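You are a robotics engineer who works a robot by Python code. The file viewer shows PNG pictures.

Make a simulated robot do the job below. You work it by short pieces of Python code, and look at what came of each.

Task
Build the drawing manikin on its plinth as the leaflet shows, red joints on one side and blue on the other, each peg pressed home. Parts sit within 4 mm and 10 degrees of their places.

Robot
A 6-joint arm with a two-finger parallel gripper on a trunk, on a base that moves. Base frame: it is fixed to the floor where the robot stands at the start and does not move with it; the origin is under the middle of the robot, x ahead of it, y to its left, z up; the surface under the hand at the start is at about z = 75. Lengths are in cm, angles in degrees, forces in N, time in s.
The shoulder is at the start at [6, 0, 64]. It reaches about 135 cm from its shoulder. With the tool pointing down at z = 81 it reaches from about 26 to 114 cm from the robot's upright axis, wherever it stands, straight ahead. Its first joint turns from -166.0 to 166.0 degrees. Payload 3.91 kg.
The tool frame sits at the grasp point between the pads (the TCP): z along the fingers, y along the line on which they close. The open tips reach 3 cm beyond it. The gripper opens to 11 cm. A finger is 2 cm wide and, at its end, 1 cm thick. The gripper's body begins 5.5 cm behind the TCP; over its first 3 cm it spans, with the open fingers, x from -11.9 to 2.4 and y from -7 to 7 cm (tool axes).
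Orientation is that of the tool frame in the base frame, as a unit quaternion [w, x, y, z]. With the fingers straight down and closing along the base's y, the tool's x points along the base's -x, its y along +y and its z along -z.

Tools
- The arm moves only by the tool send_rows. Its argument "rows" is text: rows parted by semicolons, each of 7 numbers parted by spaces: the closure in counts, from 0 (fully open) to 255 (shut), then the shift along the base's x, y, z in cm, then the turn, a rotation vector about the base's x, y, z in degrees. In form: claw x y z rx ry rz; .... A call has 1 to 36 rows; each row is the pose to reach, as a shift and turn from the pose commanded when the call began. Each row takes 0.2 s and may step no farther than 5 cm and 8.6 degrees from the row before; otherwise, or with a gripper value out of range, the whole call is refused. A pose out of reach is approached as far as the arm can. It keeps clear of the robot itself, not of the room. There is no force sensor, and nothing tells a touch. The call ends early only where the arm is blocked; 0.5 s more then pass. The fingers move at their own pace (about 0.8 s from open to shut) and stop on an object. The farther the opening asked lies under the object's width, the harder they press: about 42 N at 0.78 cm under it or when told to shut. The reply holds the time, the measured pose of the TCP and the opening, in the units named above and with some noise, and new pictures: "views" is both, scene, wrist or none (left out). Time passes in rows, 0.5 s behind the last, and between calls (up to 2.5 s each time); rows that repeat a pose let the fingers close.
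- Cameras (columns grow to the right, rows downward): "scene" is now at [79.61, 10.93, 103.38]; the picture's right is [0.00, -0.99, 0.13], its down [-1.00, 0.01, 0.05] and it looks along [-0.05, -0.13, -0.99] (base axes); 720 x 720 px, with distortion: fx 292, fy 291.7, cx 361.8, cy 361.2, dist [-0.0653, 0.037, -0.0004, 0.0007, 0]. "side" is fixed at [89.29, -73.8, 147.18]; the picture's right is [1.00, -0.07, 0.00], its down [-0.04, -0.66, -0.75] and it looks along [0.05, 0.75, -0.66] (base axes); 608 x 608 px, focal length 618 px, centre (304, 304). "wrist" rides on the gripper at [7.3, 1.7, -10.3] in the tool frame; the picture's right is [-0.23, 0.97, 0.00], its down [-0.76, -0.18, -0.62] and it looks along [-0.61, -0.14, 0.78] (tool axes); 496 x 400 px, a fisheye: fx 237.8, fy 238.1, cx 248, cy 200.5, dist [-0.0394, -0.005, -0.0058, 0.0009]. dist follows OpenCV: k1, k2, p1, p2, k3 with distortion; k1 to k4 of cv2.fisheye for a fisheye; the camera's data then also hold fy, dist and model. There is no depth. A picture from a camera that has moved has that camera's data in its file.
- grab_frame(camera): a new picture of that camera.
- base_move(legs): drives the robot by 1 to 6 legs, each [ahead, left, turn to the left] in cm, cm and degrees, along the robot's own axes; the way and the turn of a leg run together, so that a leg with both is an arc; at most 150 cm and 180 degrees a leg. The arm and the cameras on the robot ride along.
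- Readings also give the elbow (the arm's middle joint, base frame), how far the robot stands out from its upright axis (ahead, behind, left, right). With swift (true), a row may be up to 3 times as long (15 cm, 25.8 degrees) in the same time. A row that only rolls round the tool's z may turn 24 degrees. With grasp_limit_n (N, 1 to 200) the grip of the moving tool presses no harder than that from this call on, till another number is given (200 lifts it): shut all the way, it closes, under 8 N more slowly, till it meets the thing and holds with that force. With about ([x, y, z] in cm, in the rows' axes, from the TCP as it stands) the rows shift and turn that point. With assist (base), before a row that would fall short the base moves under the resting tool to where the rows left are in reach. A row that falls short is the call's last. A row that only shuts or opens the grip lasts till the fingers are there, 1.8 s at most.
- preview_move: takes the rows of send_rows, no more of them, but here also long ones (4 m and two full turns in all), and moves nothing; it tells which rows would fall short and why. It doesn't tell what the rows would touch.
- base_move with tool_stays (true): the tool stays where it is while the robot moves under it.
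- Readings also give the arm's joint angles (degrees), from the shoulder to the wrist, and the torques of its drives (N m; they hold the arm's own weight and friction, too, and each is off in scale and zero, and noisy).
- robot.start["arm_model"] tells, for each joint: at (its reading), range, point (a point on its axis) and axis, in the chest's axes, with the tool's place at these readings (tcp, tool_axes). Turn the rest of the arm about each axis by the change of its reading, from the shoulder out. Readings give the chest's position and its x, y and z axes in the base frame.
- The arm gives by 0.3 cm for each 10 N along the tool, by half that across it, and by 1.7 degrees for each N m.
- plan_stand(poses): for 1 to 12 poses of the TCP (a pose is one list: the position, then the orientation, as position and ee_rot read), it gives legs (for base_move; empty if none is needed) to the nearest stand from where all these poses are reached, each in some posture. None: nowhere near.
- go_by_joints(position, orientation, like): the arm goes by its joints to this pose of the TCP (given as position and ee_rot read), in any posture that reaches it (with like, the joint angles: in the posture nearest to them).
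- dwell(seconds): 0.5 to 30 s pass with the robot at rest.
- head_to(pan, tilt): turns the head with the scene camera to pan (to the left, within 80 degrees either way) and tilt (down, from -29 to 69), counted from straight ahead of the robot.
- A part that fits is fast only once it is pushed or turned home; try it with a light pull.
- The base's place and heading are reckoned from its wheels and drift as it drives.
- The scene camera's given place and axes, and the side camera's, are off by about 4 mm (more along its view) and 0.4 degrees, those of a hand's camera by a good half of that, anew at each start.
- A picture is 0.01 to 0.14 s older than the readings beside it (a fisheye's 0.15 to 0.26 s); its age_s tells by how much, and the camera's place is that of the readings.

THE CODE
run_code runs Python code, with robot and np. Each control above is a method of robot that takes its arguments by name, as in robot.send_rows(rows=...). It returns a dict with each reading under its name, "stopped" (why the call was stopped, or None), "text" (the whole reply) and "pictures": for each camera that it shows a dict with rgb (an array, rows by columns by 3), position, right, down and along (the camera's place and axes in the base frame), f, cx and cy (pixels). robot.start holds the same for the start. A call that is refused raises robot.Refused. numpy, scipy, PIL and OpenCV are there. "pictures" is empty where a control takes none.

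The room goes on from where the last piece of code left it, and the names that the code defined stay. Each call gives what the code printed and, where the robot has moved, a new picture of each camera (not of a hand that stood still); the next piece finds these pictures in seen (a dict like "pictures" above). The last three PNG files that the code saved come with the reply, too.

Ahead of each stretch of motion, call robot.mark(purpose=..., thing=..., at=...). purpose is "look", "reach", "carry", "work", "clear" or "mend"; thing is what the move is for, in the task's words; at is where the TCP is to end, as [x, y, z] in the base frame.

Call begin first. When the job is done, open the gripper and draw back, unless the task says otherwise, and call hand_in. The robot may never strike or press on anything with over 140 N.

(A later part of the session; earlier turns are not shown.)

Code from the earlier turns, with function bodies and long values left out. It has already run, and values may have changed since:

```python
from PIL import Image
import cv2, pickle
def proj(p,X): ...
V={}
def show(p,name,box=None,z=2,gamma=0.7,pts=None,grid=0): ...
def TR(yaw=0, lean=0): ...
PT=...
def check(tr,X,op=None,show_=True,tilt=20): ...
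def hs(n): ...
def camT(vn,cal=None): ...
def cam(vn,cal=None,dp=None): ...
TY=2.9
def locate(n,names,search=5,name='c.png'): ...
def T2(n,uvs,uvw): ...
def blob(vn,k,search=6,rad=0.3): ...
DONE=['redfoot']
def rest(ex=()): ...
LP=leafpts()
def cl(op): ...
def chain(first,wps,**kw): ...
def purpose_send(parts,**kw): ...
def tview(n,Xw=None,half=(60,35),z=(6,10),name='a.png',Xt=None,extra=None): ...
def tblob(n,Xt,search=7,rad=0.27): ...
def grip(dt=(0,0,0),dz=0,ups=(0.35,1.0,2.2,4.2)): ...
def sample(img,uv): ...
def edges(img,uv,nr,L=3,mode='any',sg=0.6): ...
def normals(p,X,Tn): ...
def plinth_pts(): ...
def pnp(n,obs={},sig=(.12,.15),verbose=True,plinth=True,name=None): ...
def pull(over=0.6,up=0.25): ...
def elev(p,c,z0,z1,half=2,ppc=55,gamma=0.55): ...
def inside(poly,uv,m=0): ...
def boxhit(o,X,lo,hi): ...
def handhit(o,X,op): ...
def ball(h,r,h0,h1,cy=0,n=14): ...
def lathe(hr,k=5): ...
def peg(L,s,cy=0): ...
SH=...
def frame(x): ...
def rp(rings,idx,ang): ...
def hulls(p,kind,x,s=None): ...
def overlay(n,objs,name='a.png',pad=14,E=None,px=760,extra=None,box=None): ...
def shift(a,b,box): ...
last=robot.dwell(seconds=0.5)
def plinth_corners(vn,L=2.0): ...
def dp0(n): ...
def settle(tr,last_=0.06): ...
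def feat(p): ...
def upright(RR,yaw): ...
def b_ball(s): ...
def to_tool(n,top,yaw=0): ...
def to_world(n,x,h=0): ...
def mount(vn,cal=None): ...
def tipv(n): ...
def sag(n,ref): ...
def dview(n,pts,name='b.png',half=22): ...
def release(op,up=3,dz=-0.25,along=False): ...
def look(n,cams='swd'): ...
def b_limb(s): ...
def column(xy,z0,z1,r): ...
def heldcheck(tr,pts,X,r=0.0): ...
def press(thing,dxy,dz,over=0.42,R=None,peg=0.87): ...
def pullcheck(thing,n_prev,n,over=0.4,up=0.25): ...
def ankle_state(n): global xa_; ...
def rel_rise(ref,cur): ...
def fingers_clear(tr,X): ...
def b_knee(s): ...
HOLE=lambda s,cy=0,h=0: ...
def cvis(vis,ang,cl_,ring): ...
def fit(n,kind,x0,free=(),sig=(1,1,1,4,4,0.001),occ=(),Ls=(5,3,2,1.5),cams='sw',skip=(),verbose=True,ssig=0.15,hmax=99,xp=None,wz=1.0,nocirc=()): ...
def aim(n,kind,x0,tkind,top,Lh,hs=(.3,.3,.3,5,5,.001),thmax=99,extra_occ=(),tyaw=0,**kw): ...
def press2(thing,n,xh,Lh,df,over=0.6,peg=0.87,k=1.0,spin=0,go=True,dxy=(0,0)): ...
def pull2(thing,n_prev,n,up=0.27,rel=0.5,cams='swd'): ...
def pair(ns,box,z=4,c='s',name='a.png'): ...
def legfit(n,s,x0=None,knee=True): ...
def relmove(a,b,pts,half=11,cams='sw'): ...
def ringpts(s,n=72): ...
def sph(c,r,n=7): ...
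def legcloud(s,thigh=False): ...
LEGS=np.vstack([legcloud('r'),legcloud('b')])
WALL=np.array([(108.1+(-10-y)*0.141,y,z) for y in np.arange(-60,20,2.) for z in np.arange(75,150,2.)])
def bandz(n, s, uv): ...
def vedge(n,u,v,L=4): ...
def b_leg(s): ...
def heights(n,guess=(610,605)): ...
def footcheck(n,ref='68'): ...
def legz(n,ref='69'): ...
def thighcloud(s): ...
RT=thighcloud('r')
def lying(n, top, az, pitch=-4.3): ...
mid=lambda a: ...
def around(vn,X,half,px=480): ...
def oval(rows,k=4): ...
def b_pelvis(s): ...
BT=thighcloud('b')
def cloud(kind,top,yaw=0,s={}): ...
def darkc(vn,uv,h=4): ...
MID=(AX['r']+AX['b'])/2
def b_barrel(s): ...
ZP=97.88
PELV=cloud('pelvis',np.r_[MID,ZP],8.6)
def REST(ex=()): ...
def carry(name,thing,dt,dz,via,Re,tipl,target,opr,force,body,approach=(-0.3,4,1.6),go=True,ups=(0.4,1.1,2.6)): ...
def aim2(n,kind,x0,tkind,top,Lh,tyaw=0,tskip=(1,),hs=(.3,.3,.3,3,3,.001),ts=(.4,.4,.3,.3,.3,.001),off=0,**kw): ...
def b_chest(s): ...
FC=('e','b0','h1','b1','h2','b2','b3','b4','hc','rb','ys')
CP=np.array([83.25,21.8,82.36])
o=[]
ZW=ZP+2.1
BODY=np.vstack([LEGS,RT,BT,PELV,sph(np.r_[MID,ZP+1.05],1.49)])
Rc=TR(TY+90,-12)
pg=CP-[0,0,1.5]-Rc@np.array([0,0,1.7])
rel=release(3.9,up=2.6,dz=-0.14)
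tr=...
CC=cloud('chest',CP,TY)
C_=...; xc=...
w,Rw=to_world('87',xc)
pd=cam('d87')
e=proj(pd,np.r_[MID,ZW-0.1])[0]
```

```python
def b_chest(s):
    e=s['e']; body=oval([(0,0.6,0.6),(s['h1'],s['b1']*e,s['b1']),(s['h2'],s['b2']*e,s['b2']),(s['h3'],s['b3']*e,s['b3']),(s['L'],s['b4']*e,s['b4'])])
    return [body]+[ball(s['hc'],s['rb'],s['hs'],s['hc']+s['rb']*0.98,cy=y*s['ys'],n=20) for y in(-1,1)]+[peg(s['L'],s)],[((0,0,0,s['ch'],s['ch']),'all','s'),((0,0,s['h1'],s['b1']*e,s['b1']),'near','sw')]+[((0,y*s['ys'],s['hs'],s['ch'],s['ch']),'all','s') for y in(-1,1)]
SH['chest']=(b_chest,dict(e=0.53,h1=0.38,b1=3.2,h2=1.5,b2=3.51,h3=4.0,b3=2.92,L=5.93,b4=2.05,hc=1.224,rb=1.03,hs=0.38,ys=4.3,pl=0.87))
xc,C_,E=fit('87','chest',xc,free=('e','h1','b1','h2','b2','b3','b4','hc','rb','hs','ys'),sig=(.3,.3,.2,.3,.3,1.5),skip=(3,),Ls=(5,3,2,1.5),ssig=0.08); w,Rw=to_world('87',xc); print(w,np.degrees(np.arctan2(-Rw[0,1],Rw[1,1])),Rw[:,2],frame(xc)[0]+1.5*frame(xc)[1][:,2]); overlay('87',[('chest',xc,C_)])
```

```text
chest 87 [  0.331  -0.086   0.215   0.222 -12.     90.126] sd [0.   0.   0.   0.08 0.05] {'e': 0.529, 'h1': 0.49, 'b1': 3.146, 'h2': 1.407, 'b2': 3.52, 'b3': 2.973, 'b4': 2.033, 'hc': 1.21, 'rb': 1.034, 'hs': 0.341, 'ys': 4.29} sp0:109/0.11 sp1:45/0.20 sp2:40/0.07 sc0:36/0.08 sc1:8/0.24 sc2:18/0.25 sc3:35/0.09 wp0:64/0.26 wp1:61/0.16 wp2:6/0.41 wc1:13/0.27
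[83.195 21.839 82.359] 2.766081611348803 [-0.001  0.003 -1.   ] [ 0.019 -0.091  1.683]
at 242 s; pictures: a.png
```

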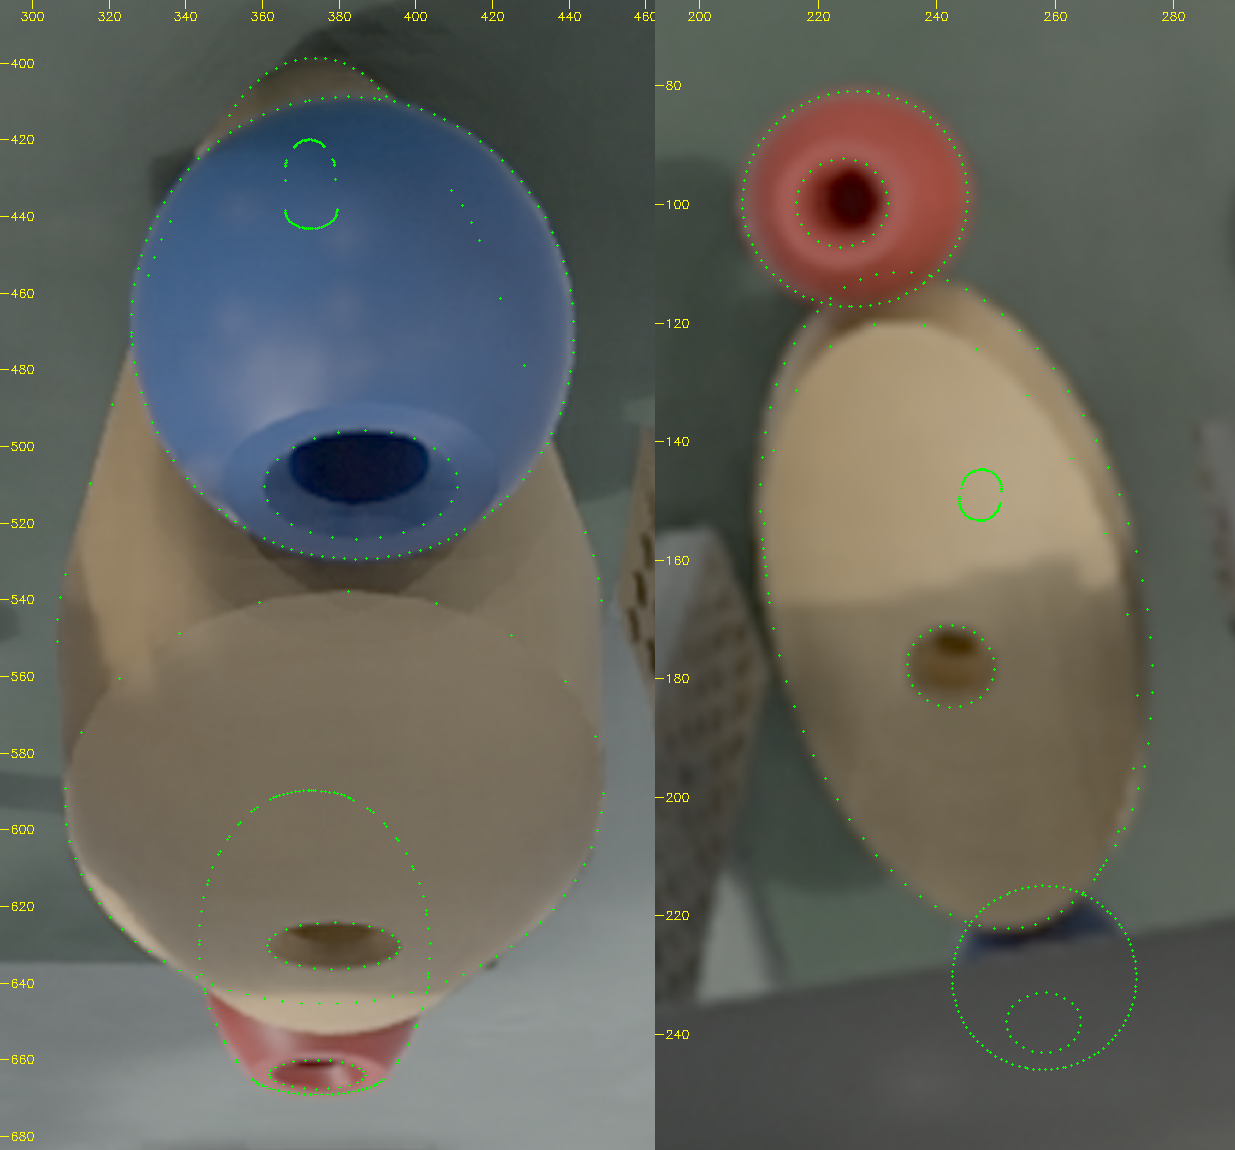

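```python
SH['chest'][1].update(C_); LC=5.93+0.87; ZP=97.93; ZW=100.03
t_,R_=frame(xc); dt=np.array([0,-0.09,0.0]); t_=t_-dt; tipl=t_+R_[:,2]*LC; Re=TR(8.6+90,-12)
tr=carry('chest','chest',dt,0,[([0.3,-1,6],None),((85.5,-3,104.5),None)],Re,tipl,np.r_[MID+[-0.05,0.0],ZW+1.05],(3.4,3.9),24,BODY,approach=(-0.3,5,1.7))
look('88')
xh,xa,df=aim2('88','chest',np.r_[t_,xc[3:]],'waist',np.r_[MID,ZW],LC,hs=(.3,.3,.3,3,3,3),skip=(3,))
x,_,E=fit('88','pelvis',to_tool('88',np.r_[MID,ZP],8.6),sig=(.4,.4,.3,.3,.3,1),occ=[('chest',xh),('waist',xa)],skip=(3,4),Ls=(6,4,2,1.5),nocirc=(0,)); print('pelvis',to_world('88',x)[0])
show(V['d88'],'b.png',(215,300,315,450),7,0.6,grid=20)
```

```text
rows 30 {'fore': 24.8, 'wrist': 23.8, 'body': 13.1, 'neck': 16.1, 'wcam': 17.6, 'scam': 12.4, 'brk': 18.6, 'fing': 4.8} q end [ -0.   2.   0.  88. -12.  89. -98.] j6 max 92.0 j7 -98.0 -48.0
rows 30 {'fore': 20.9, 'wrist': 14.4, 'body': 13.1, 'neck': 16.5, 'wcam': 20.1, 'scam': 17.1, 'brk': 18.6, 'fing': 16.9} q end [ -0.   2.   0.  88. -12.  89. -98.] j6 max 92.0 j7 -98.0 -48.0
rows 30 {'fore': 7.1, 'wrist': 18.5, 'body': 16.8, 'neck': 20.6, 'wcam': 19.8, 'scam': 19.5, 'brk': 22.7, 'fing': 19.8} q end [ -0.   2.   0.  88. -12.  89. -98.] j6 max 92.0 j7 -98.0 -48.0
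rows 30 {'fore': 18.6, 'wrist': 16.5, 'body': 5.2, 'neck': 10.2, 'wcam': 11.0, 'scam': 5.7, 'brk': 11.8, 'fing': 3.2} q end [ -0.   2.   0.  88. -12.  89. -98.] j6 max 92.0 j7 -98.0 -48.0
held [np.float64(0.9), np.float64(6.3)] target [ 86.967 -31.164 108.022]
t 243.7 pos [83.31, 22.17, 82.48] err [-0.012  0.012 -0.043] rot err [-0.03   0.465 -0.016] open 3.61 tq [-1.17, -43.87, -0.13, -18.86, -0.11, 0.12, 0.38] stopped None
t 249.4 pos [86.92, -31.26, 108.15] err [-0.047 -0.096  0.128] rot err [ 0.272  0.104 -0.047] open 3.61 tq [-1.39, -25.9, -0.11, -20.67, -0.23, -0.13, 0.39] stopped None
chest 88 [  0.27    0.003   0.285   0.103 -12.125  89.935] sd [0.   0.   0.   0.1  0.02] {} sp0:99/0.18 sp1:46/0.27 sp2:44/0.22 sc0:36/0.09 sc1:11/0.21 sc2:28/0.47 sc3:29/0.18 wp0:57/0.24 wp1:61/0.40 wp2:6/0.38 wc1:6/0.20
waist 88 [ -1.428  -0.028   7.935  -0.038 -11.808  98.588] sd [0.02 0.01 0.06 0.29 0.3 ] {} sp0:55/0.36 sc1:13/0.06
tip [ 86.917 -31.602 101.073] hole [ 86.926 -31.539 100.038] diff [-0.009 -0.063  1.035] axis [ 0.     0.007 -1.   ] yaw 8.7 -0.0
pelvis 88 [-1.774 -0.036 10.097  0.198 -7.206 89.62 ] sd [0.03 0.01 0.1  0.28 0.36] {} sp0:26/0.58 sp2:27/0.40 sc1:13/0.10 wp0:15/0.57
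pelvis [ 86.948 -31.638  97.851]
at 249 s; pictures: scene, wrist, side, a.png, b.png
```

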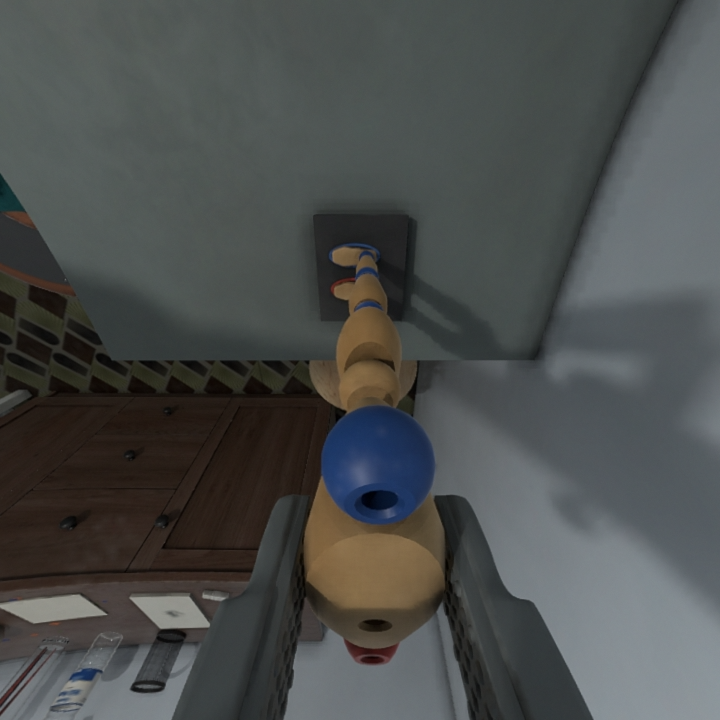

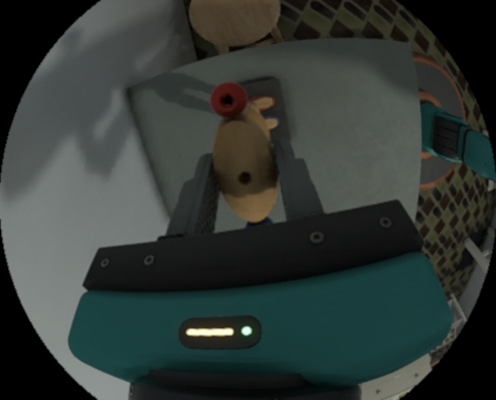

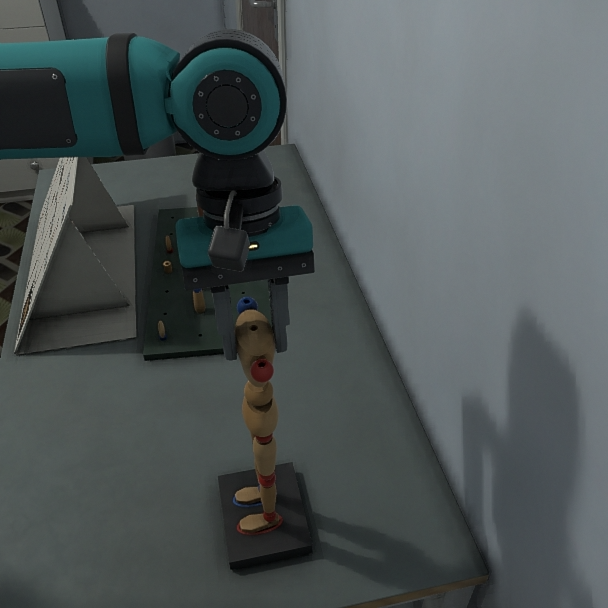

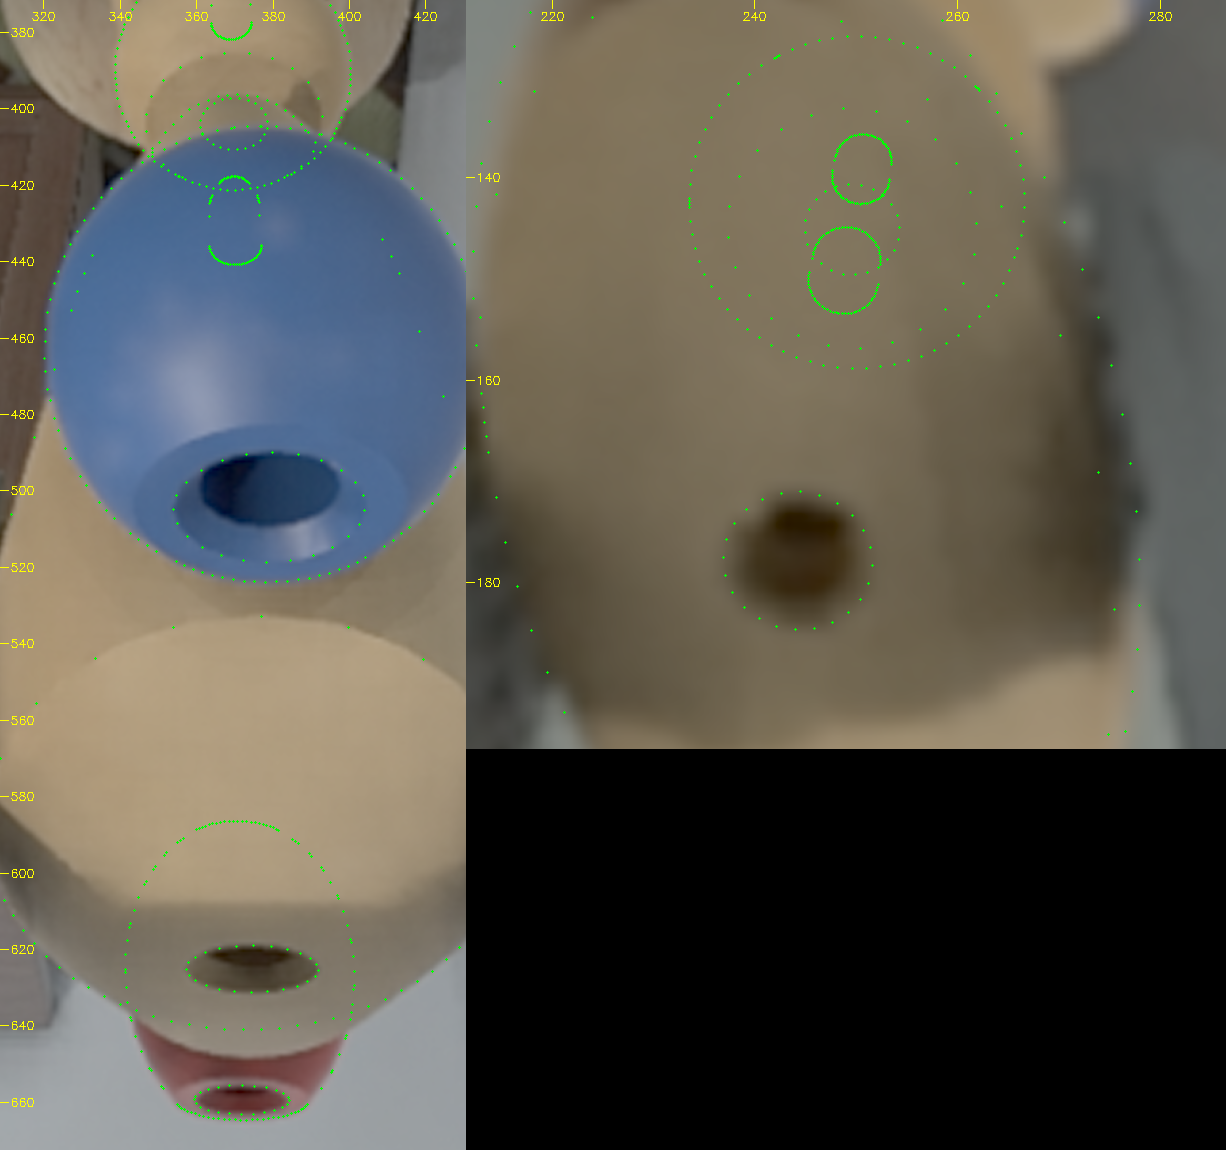

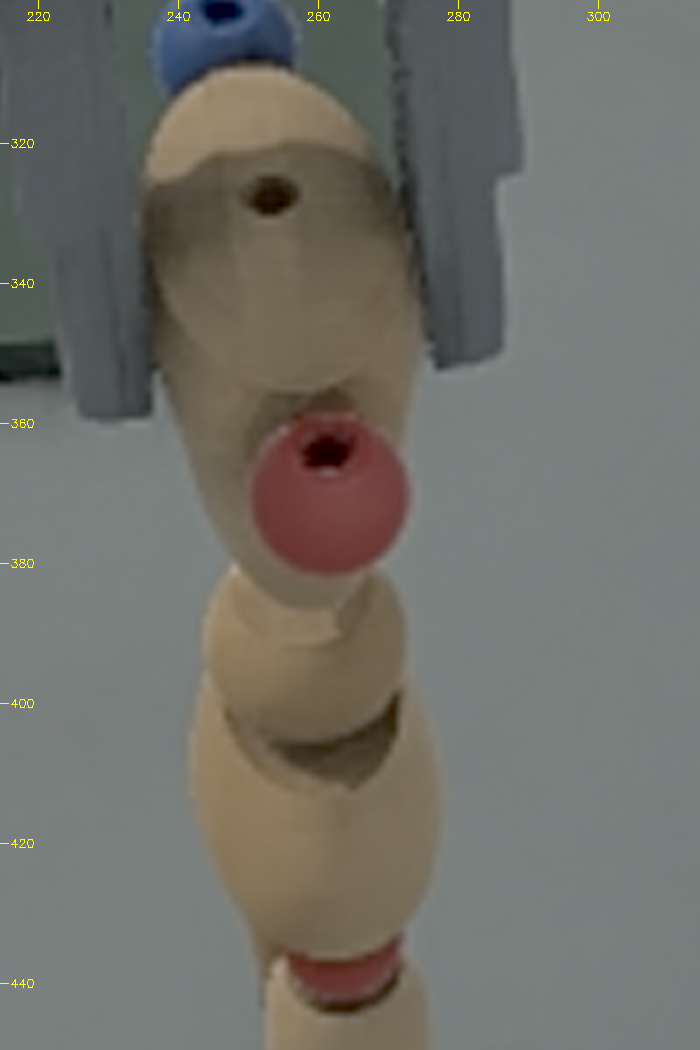

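```python
pd=cam('d88'); ct=to_world('88',xh,0.1)[0]; wt=to_world('88',xa,0.1)[0]
rc=darkc('d88',proj(pd,ct)[0])-proj(pd,ct)[0]; rw=darkc('d87',proj(pd,wt)[0])-proj(pd,wt)[0]; print(ct,wt,rc,rw)
J=lambda X:np.array([proj(pd,X+e*0.1)[0]-proj(pd,X)[0] for e in np.eye(3)]).T*10
print(J(ct),J(wt)); ray=wt-cam('s88')['position']; ray/=np.linalg.norm(ray); print(ray)
dv=rw[1]/J(wt)[1,1]-rc[1]/J(ct)[1,1]; k=dv/(ray[1]+ray[2]*J(wt)[1,2]/J(wt)[1,1]); print('waist should move by',k*ray,'x diff by side',rc[0]/J(ct)[0,0]-rw[0]/J(wt)[0,0])
```

```text
[ 86.915 -31.65  107.773] [ 86.926 -31.539  99.938] [ 1.676 -1.366] [ 1.22 -0.65]
[[10.895 -0.051 -0.63 ]
 [-0.528 -7.459 -7.909]] [[ 9.972 -0.102 -0.528]
 [-0.529 -7.506 -6.648]]
[ 0.115 -0.626 -0.771]
waist should move by [ 0.009 -0.046 -0.057] x diff by side 0.03145233696497231
at 249 s; pictures: none, as the robot has not moved
```

```python
DONE.append('chest')
r=press2('chest','88',xh,LC,np.array([0.01,-0.04,1.07]),over=0.72,k=0.7); look('89')
x85,xa5,df5=aim2('89','chest',xh,'waist',np.r_[MID,ZW],5.93,hs=(.3,.3,.3,3,3,3),skip=(3,))
print(to_world('89',x85)[0]); pair(['88','89'],(225,300,295,450),7,c='d',name='b.png')
```

```text
t 251.2 pos [86.82, -31.11, 106.21] err [-0.139 -0.022  0.722] rot err [-0.093  0.05   0.035] open 3.61 tq [-1.8, -14.71, -0.08, -10.75, 0.61, -0.04, 0.39] stopped None
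chest 89 [  0.272   0.003   0.286   0.119 -12.111  89.94 ] sd [0.   0.   0.   0.09 0.02] {} sp0:100/0.18 sp1:46/0.29 sp2:44/0.22 sc0:36/0.10 sc1:11/0.19 sc2:29/0.51 sc3:29/0.23 wp0:57/0.25 wp1:61/0.42 wp2:6/0.46 wc1:7/0.17
waist 89 [ -1.049  -0.031   5.943  -0.035 -12.373  98.62 ] sd [0.03 0.01 0.08 0.3  0.3 ] {} sp0:33/0.13
tip [ 86.939 -31.531 100.092] hole [ 86.944 -31.423 100.214] diff [-0.005 -0.108 -0.122] axis [ 0.004 -0.004 -1.   ] yaw 8.7 0.0
[ 86.918 -31.504 106.022]
at 251 s; pictures: scene, wrist, side, a.png, b.png
```

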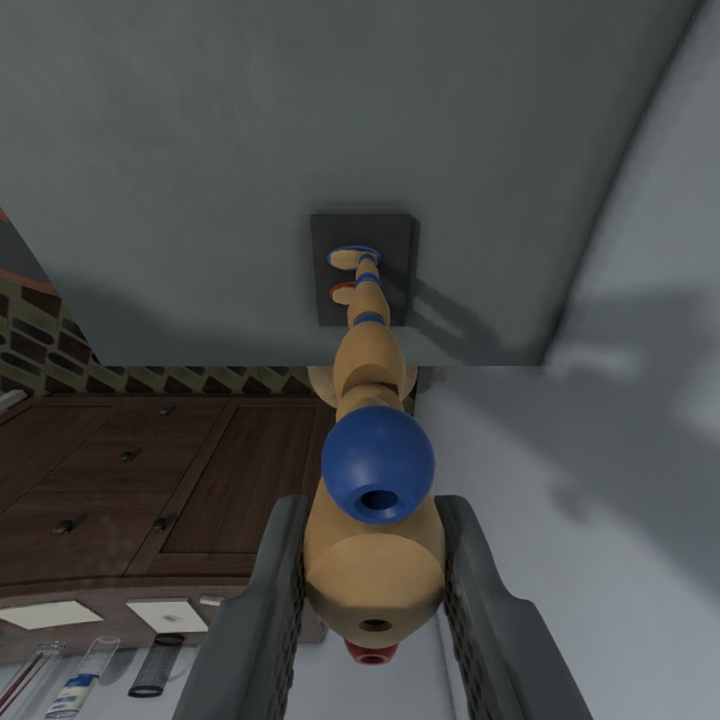

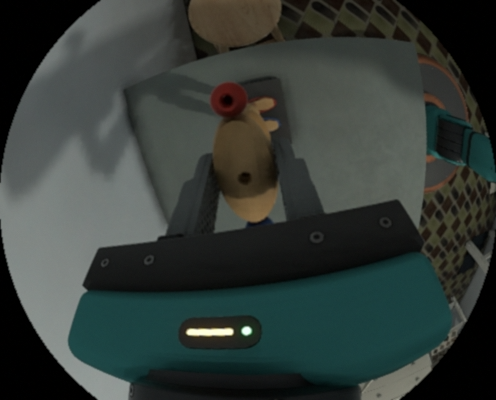

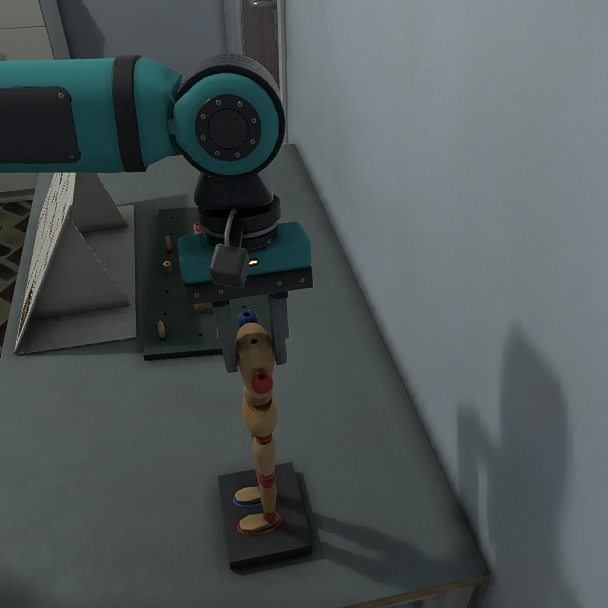

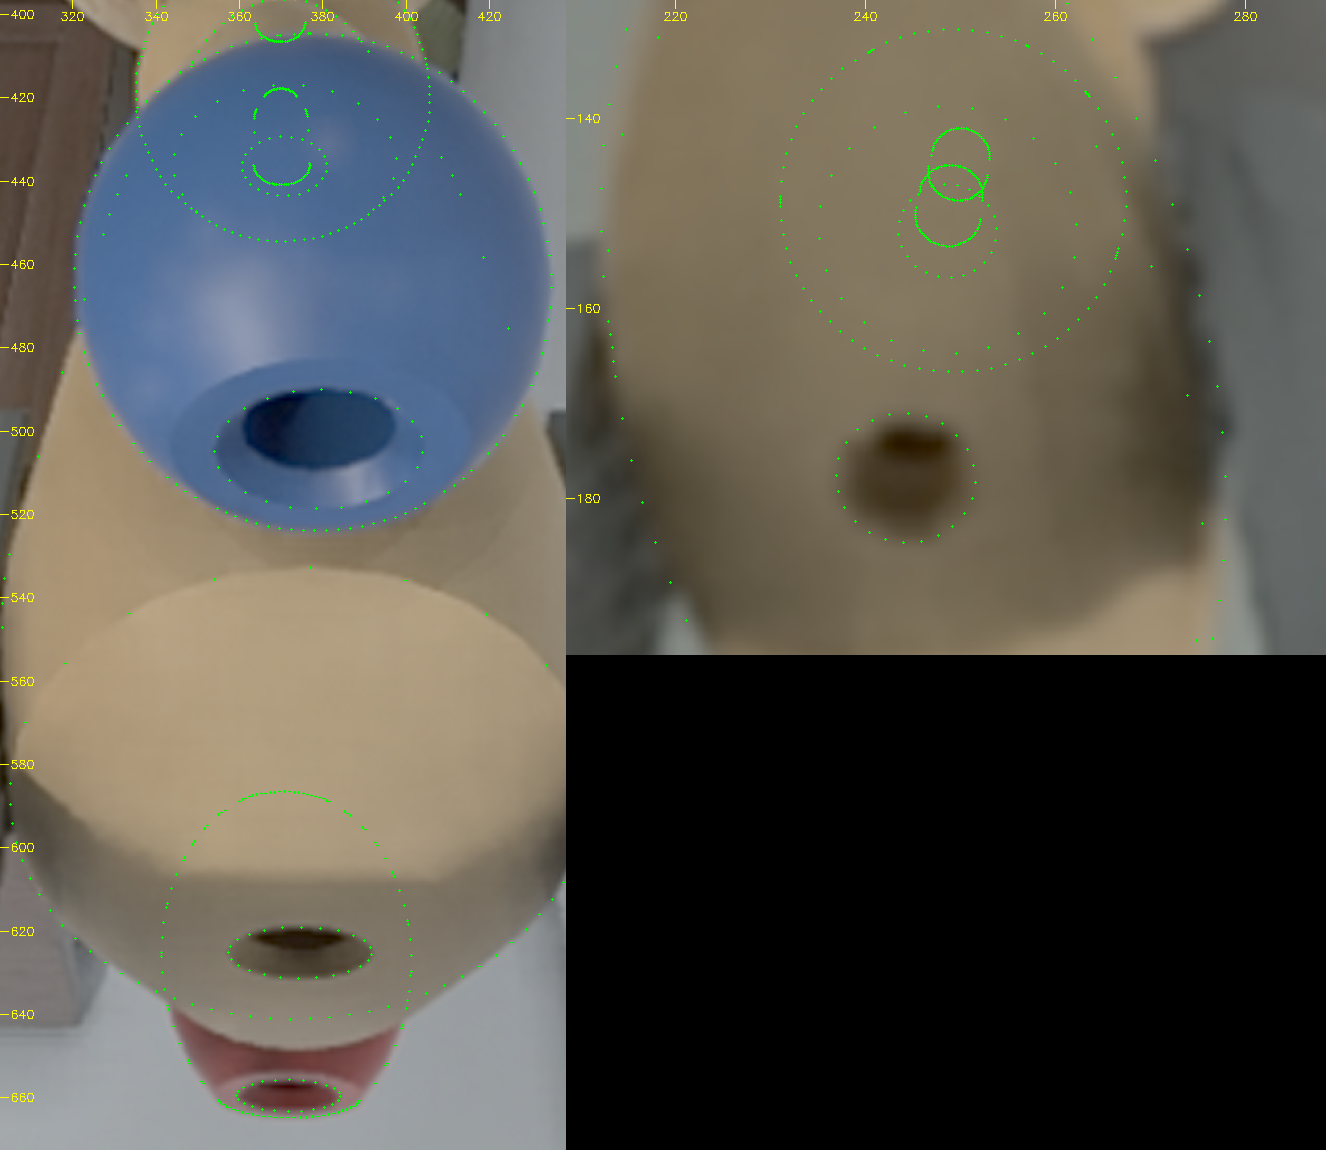

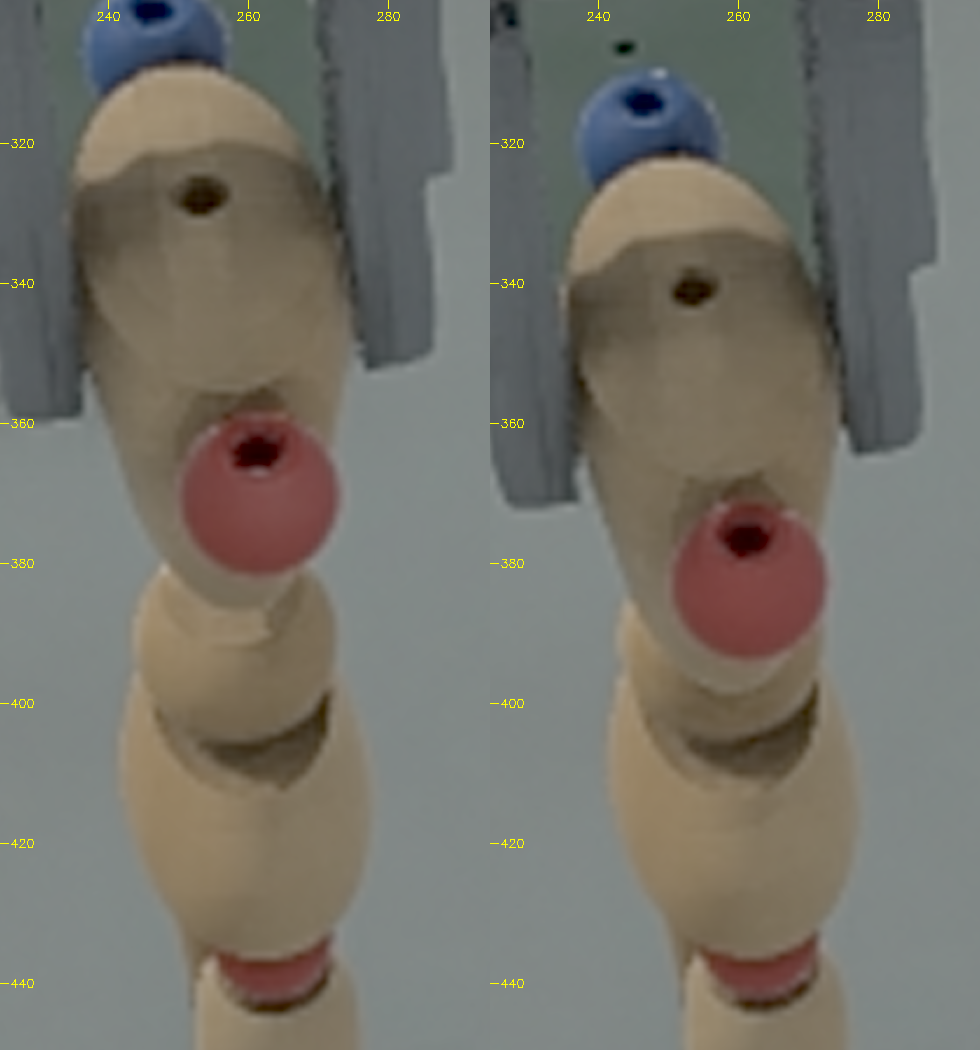

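```python
r=pull2('chest','89','90',up=0.19); print([shift(V['s89'],V['s90'],b)[0] for b in[(330,320,410,402),(345,480,415,525)]],shift(V['d89'],V['d90'],(248,368,276,396)),shift(V['d89'],V['d90'],(240,402,280,440))); legz('90','89')
```

```text
t 251.8 pos [86.97, -31.04, 106.39] err [ 0.081  0.059 -0.01 ] rot err [0.068 0.062 0.036] open 3.61 tq [-0.85, -28.01, -0.14, -22.91, -0.28, -0.02, 0.3] stopped None
rise by readings 0.18 by cameras 0.07 torque change [  1.  -13.3  -0.1 -12.2  -0.9   0.   -0.1]
[array([0.14, 0.12], dtype=float32), array([-0.01,  0.  ], dtype=float32)] (array([0.48, 0.04], dtype=float32), 0.899) (array([0.21, 0.04], dtype=float32), 0.981)
side shifts vs 89 ('btoe', array([ 0.02, -0.01], dtype=float32)) ('rtoe', array([-0.02, -0.03], dtype=float32))
at 252 s; pictures: scene, wrist, side
```

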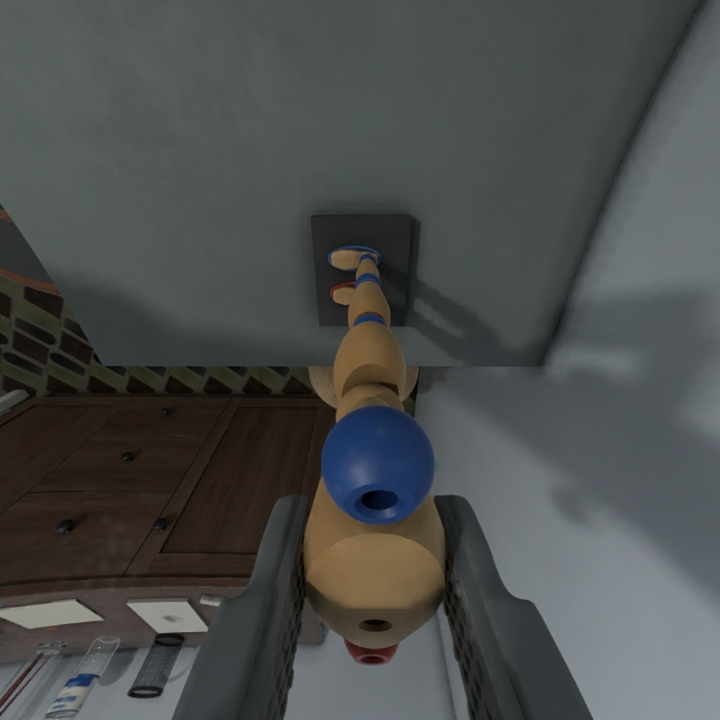

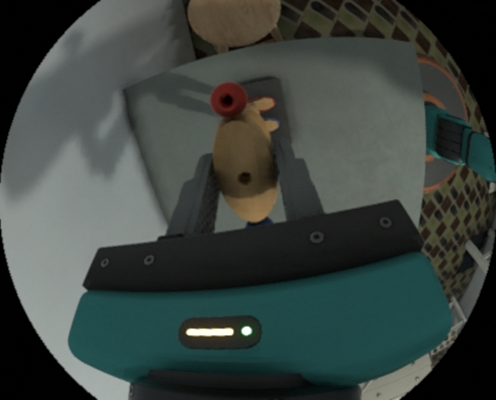

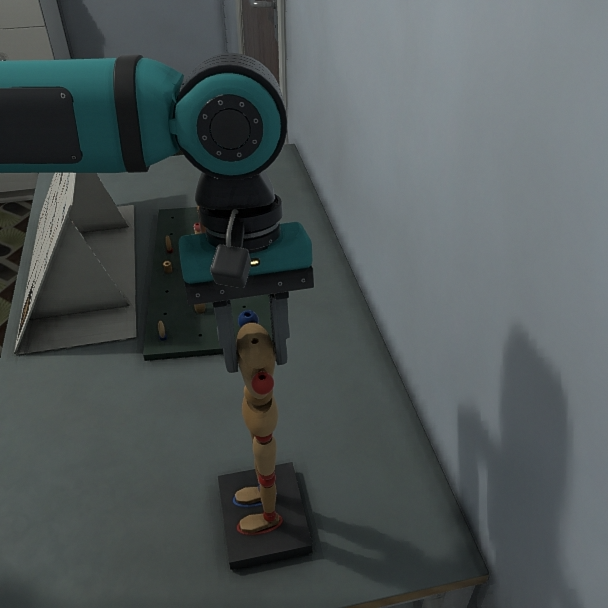

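```python
def bestviews(X,k=4,cams='s'):
    o=[]
    for vn in V:
        if vn[0] in cams and vn[1:].isdigit():
            p=cam(vn); d=np.linalg.norm(p['position']-X); uv=proj(p,X)[0]; H,Wd=p['rgb'].shape[:2]
            if 40<uv[0]<Wd-40 and 40<uv[1]<H-40 and (X-p['position'])@p['along']>3: o.append((round(float(d),1),vn))
    return sorted(o)[:k]
for k in('neck','head','blueupper','redupper','redfore','bluefore','bluehand','redhand'):
    X=np.array(PT[k][:3],float); X[2]=(X[2]+76.4)/2; print(k,bestviews(X,6))
NP=np.array(PT['neck'][:3],float); HP=np.array(PT['head'][:3],float)
Image.fromarray(np.vstack([np.hstack([around('s87',HP-[0,0,2.2],3),around('w87',HP-[0,0,2.2],3),around('d87',HP-[0,0,2.2],3)]),np.hstack([around('s4',NP-[0,0,0.8],1.6),around('w87',NP-[0,0,0.8],1.6),around('s4',HP-[0,0,2.2],3)])])).save('a.png')
def gridcheck(name,c,gl,op,yaws,leans):
    rs=REST([name]); q0=np.array(last['joint angles'])
    for yaw in yaws:
        row=[]
        for lean in leans:
            R=TR(yaw,lean); p=c-R@np.array(gl,float); tr=[(p+[0,0,z],R,cl(op)) for z in(8,4,0)]; a=check(tr,LP,show_=False); b=check(tr,rs,show_=False) if len(rs) else {'-':99}
            row.append('%5.1f %-5s%5.1f %-5s'%(min(a.values()),min(a,key=a.get),min(b.values()),min(b,key=b.get)))
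        print('%4d'%yaw,' | '.join(row))
gridcheck('neck',NP-[0,0,0.85],(0,0,2.3),2.6,(-60,-45,-30,-15,0,15,30,45,60,75,90),(-5,-10,-15))
```

```text
neck [(11.6, 's5'), (11.9, 's4'), (16.1, 's6'), (17.8, 's3'), (18.8, 's87'), (19.6, 's57')]
head [(7.3, 's5'), (7.6, 's4'), (12.6, 's6'), (14.2, 's3'), (14.8, 's87'), (19.4, 's79')]
blueupper [(6.6, 's57'), (12.2, 's6'), (13.1, 's3'), (14.5, 's16'), (14.5, 's17'), (16.9, 's79')]
redupper [(10.4, 's87'), (11.7, 's83'), (17.3, 's3'), (18.2, 's26'), (19.1, 's28'), (27.8, 's0')]
redfore [(4.8, 's5'), (4.9, 's4'), (11.2, 's6'), (12.4, 's57'), (12.6, 's3'), (17.3, 's79')]
bluefore [(4.8, 's53'), (7.8, 's12'), (10.5, 's83'), (13.4, 's26'), (13.5, 's27'), (14.6, 's28')]
bluehand [(7.8, 's57'), (13.8, 's20'), (14.1, 's19'), (15.1, 's16'), (15.1, 's17'), (15.5, 's21')]
redhand [(11.8, 's12'), (16.9, 's83'), (18.3, 's6'), (20.0, 's3'), (23.7, 's28'), (27.5, 's79')]
 -60   0.8 fore   1.2 scam  |   0.9 fore   0.6 scam  |   1.0 fore   0.0 scam 
 -45   1.0 fore   1.0 scam  |   1.4 fore   0.4 scam  |   1.6 fore   0.0 scam 
 -30   1.2 fore   1.1 scam  |   1.7 fore   0.5 scam  |   2.2 fore   0.0 scam 
 -15   1.3 fore   1.5 scam  |   2.0 fore   1.0 scam  |   2.5 fore   0.6 scam 
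   0   1.4 fore   1.8 scam  |   2.1 fore   1.4 scam  |   2.7 fore   1.0 scam 
  15   1.3 wcam   0.7 scam  |   2.1 fore   0.5 scam  |   2.7 fore   0.5 scam 
  30   1.0 wcam   0.0 scam  |   2.0 fore   0.0 scam  |   2.6 fore   0.0 scam 
  45   1.2 fore   0.0 scam  |   1.8 fore   0.0 scam  |   2.3 fore   0.0 scam 
  60   1.1 fore   0.0 scam  |   1.5 fore   0.0 scam  |   1.8 fore   0.0 scam 
  75   0.8 fore   0.3 scam  |   1.1 fore   0.0 scam  |   1.2 fore   0.0 scam 
  90   0.6 fore   1.6 fing  |   0.6 fore   1.6 scam  |   0.5 fore   1.6 fing
at 252 s; pictures: a.png
```

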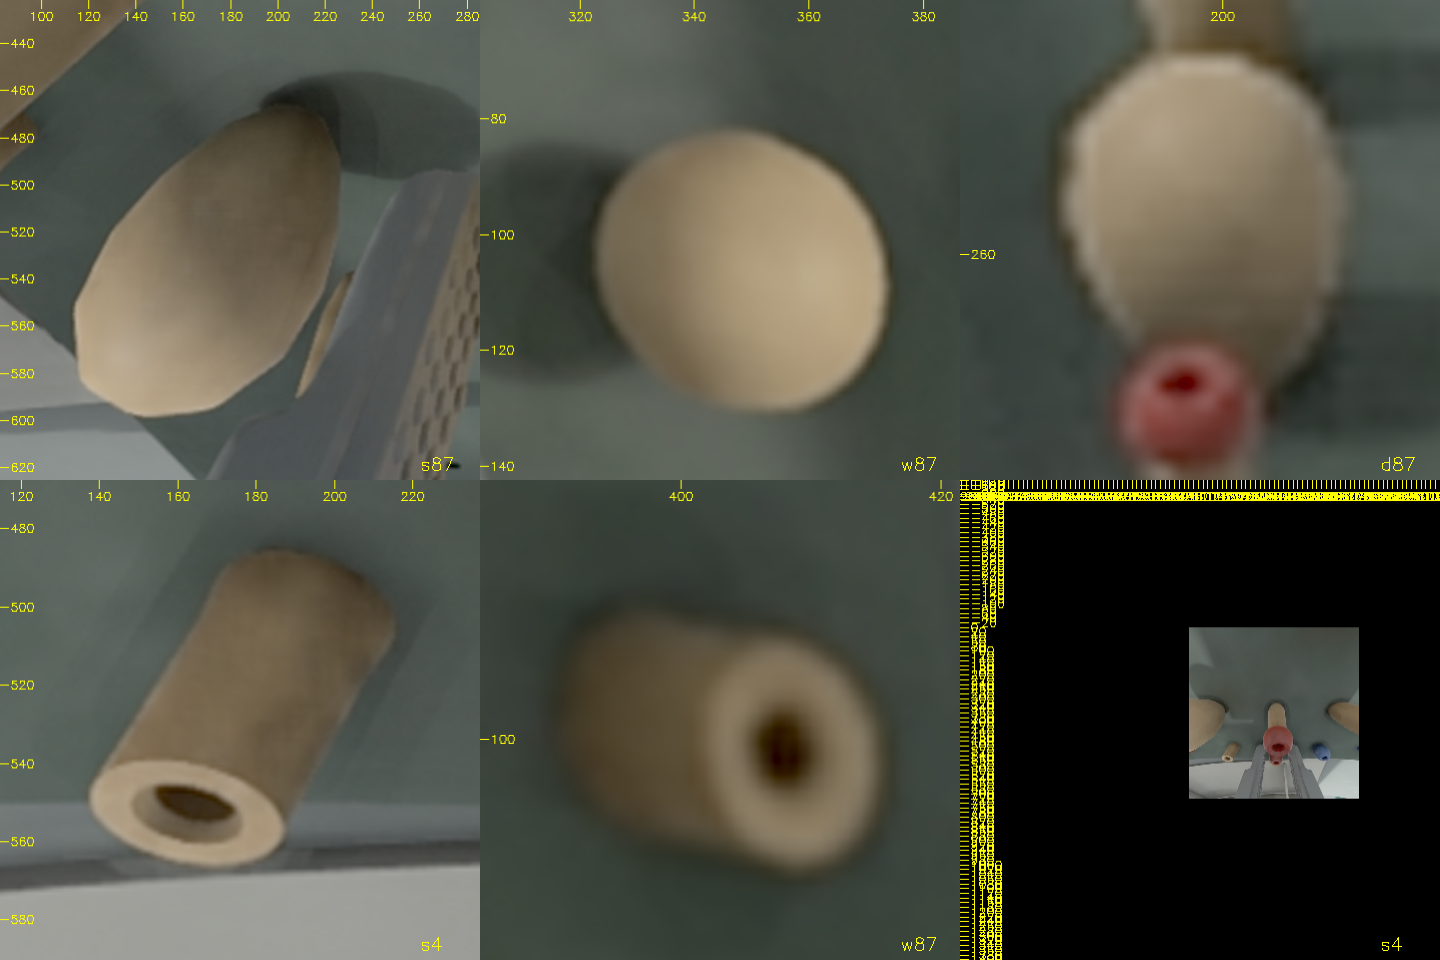

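```python
def b_neck(s): return [lathe([(0,s['r0']),(s['L']*.5,s['r1'])],4),lathe([(s['L']*.5,s['r1']),(s['L'],s['r2'])],4),peg(s['L'],s)],[((0,0,0,s['ch'],s['ch']),'all','s'),((0,0,0,s['r0'],s['r0']),'near','s')]
SH['neck']=(b_neck,dict(r0=0.68,r1=0.69,r2=0.8,L=1.68,pl=0.87))
xn,N_,E=fit('4','neck',to_tool('4',NP),free=('r0','r1','r2','L'),sig=(.3,.3,.2,.3,.3,.001),skip=(2,),Ls=(7,4,2,1.5),ssig=0.08); print(to_world('4',xn)[0]); overlay('4',[('neck',xn,N_)]); SH['neck'][1].update(N_)
HK=[0,0.04,0.15,0.32,0.5,0.7,0.88,1.0]
def b_head(s): return [oval([(s['L']*k,s['q%d'%i]*s['e'],s['q%d'%i]) for i,k in enumerate(HK)],3),peg(s['L'],s)],[]
SH['head']=(b_head,dict(L=4.35,e=1.0,pl=0.87,**{'q%d'%i:v for i,v in enumerate([0.2,0.7,1.25,1.6,1.62,1.4,1.0,0.65])}))
xd,H_,E=fit('87','head',to_tool('87',[75.85,18.8,80.8],TY),free=('e',)+tuple('q%d'%i for i in range(8)),sig=(.3,.3,.1,.01,.01,.001),skip=(1,),Ls=(8,5,3,2,1.5),ssig=0.15); print(to_world('87',xd)[0]); overlay('87',[('head',xd,H_)],name='b.png')
```

```text
neck 4 [ 0.352  6.118  2.017 -0.048 -7.976  2.95 ] sd [0.01 0.01 0.   0.16 0.2 ] {'r0': 0.68, 'r1': 0.695, 'r2': 0.77, 'L': 1.705} sp0:53/0.06 sp1:41/0.16 sc0:36/0.11 sc1:14/0.08 wp0:39/0.23 wp1:39/0.16
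[69.873 18.611 78.019]
head 87 [  2.445   7.375   2.283   0.261 -11.853  89.996] sd [0.01 0.   0.01 0.01 0.01] {'e': 0.993, 'q0': 0.48, 'q1': 0.918, 'q2': 1.437, 'q3': 1.604, 'q4': 1.61, 'q5': 1.398, 'q6': 1.075, 'q7': 0.681} sp0:120/0.21 wp0:82/0.14
[75.862 18.974 80.803]
at 252 s; pictures: a.png, b.png
```

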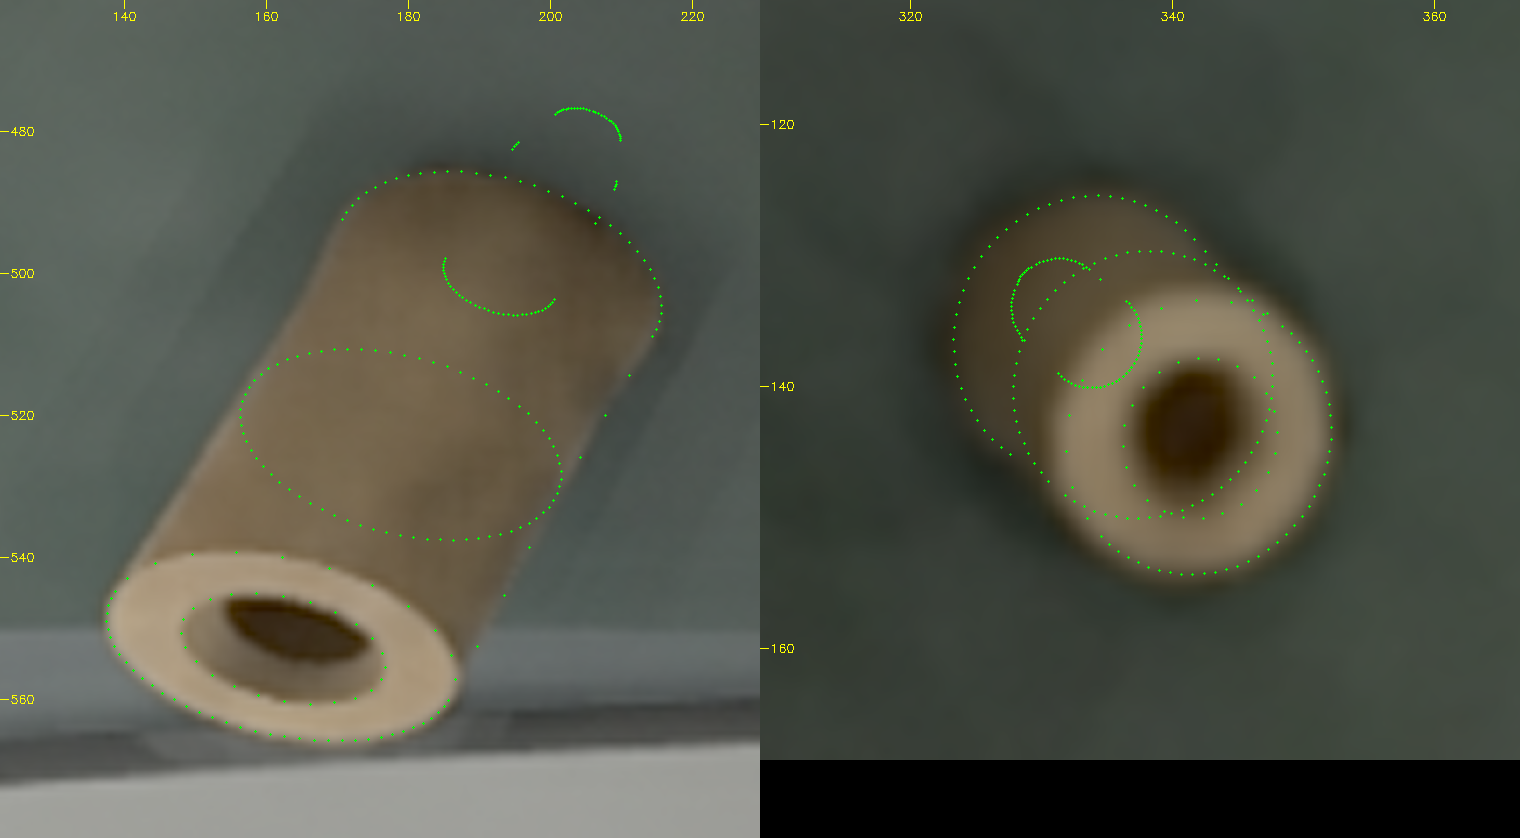

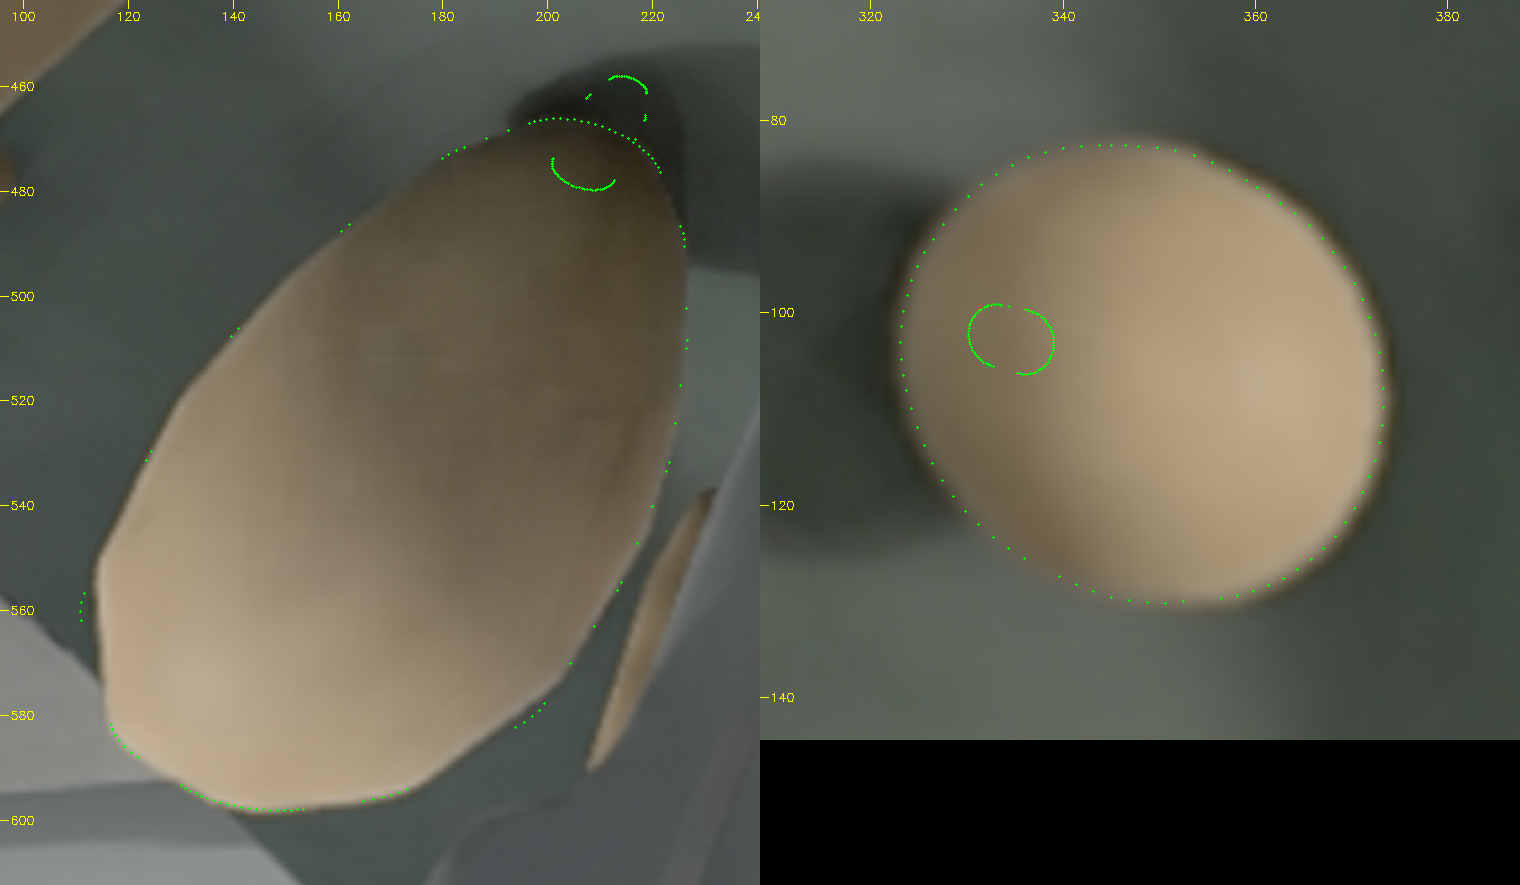

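```python
SH['head'][1].update(H_); SH['head'][1]['e']=1.0; NP=np.array([69.88,18.61,78.05]); ZC=106.0
MIDT=MID+[-0.08,0.0]; CHB=cloud('chest',np.r_[MIDT,ZC],8.6); BODY=np.vstack([LEGS,RT,BT,PELV,sph(np.r_[MID,ZP+1.05],1.49),CHB])
Rn=TR(0,-10); pg=NP-Rn@np.array([0.15,0,1.68]); hov=pg+[0,0,0.3]; print((pg+Rn@[-1,0,3])[2])
rel=release(4.7,up=3.8,dz=-0.15)
tr=settle(chain(rel,[(rel[-1][0]+[-0.5,4,0.9],TR(90,-12),cl(4.5),3.5),((79,-2,103),TR(35,-10),cl(3.5)),(hov+[1.8,-2.0,11],TR(3,-10),cl(2.8),4),(hov+[0.1,0,4.5],Rn,cl(2.8),2.5),(hov,Rn,cl(2.8),1.7)]))
for X in(BODY,WALL,LP,REST(['neck'])): check(tr,X)
print(fingers_clear(tr,BODY)[:8]); print(fingers_clear(tr,REST(['neck']))[-9:])
```

```text
76.55035836170691
rows 26 {'fore': 17.5, 'wrist': 15.9, 'body': 5.5, 'neck': 8.6, 'wcam': 10.1, 'scam': 4.1, 'brk': 10.6, 'fing': 0.4} q end [-43.  12.   0. 106.   7.  70.  40.] j6 max 98.0 j7 -98.0 41.0
rows 26 {'fore': 24.8, 'wrist': 18.5, 'body': 16.1, 'neck': 19.3, 'wcam': 23.8, 'scam': 13.4, 'brk': 16.0, 'fing': 20.1} q end [-43.  12.   0. 106.   7.  70.  40.] j6 max 98.0 j7 -98.0 41.0
rows 26 {'fore': 2.4, 'wrist': 8.4, 'body': 7.4, 'neck': 9.7, 'wcam': 3.5, 'scam': 15.3, 'brk': 13.1, 'fing': 7.9} q end [-43.  12.   0. 106.   7.  70.  40.] j6 max 98.0 j7 -98.0 41.0
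rows 26 {'fore': 18.6, 'wrist': 14.4, 'body': 2.9, 'neck': 7.6, 'wcam': 9.2, 'scam': 1.8, 'brk': 8.7, 'fing': 2.1} q end [-43.  12.   0. 106.   7.  70.  40.] j6 max 98.0 j7 -98.0 41.0
[0.43 0.43 0.43 1.57 2.26 2.8  3.22 5.17]
[9.21 7.21 5.27 3.96 2.51 2.29 1.74 1.74 1.74]
at 252 s; pictures: none, as the robot has not moved
```

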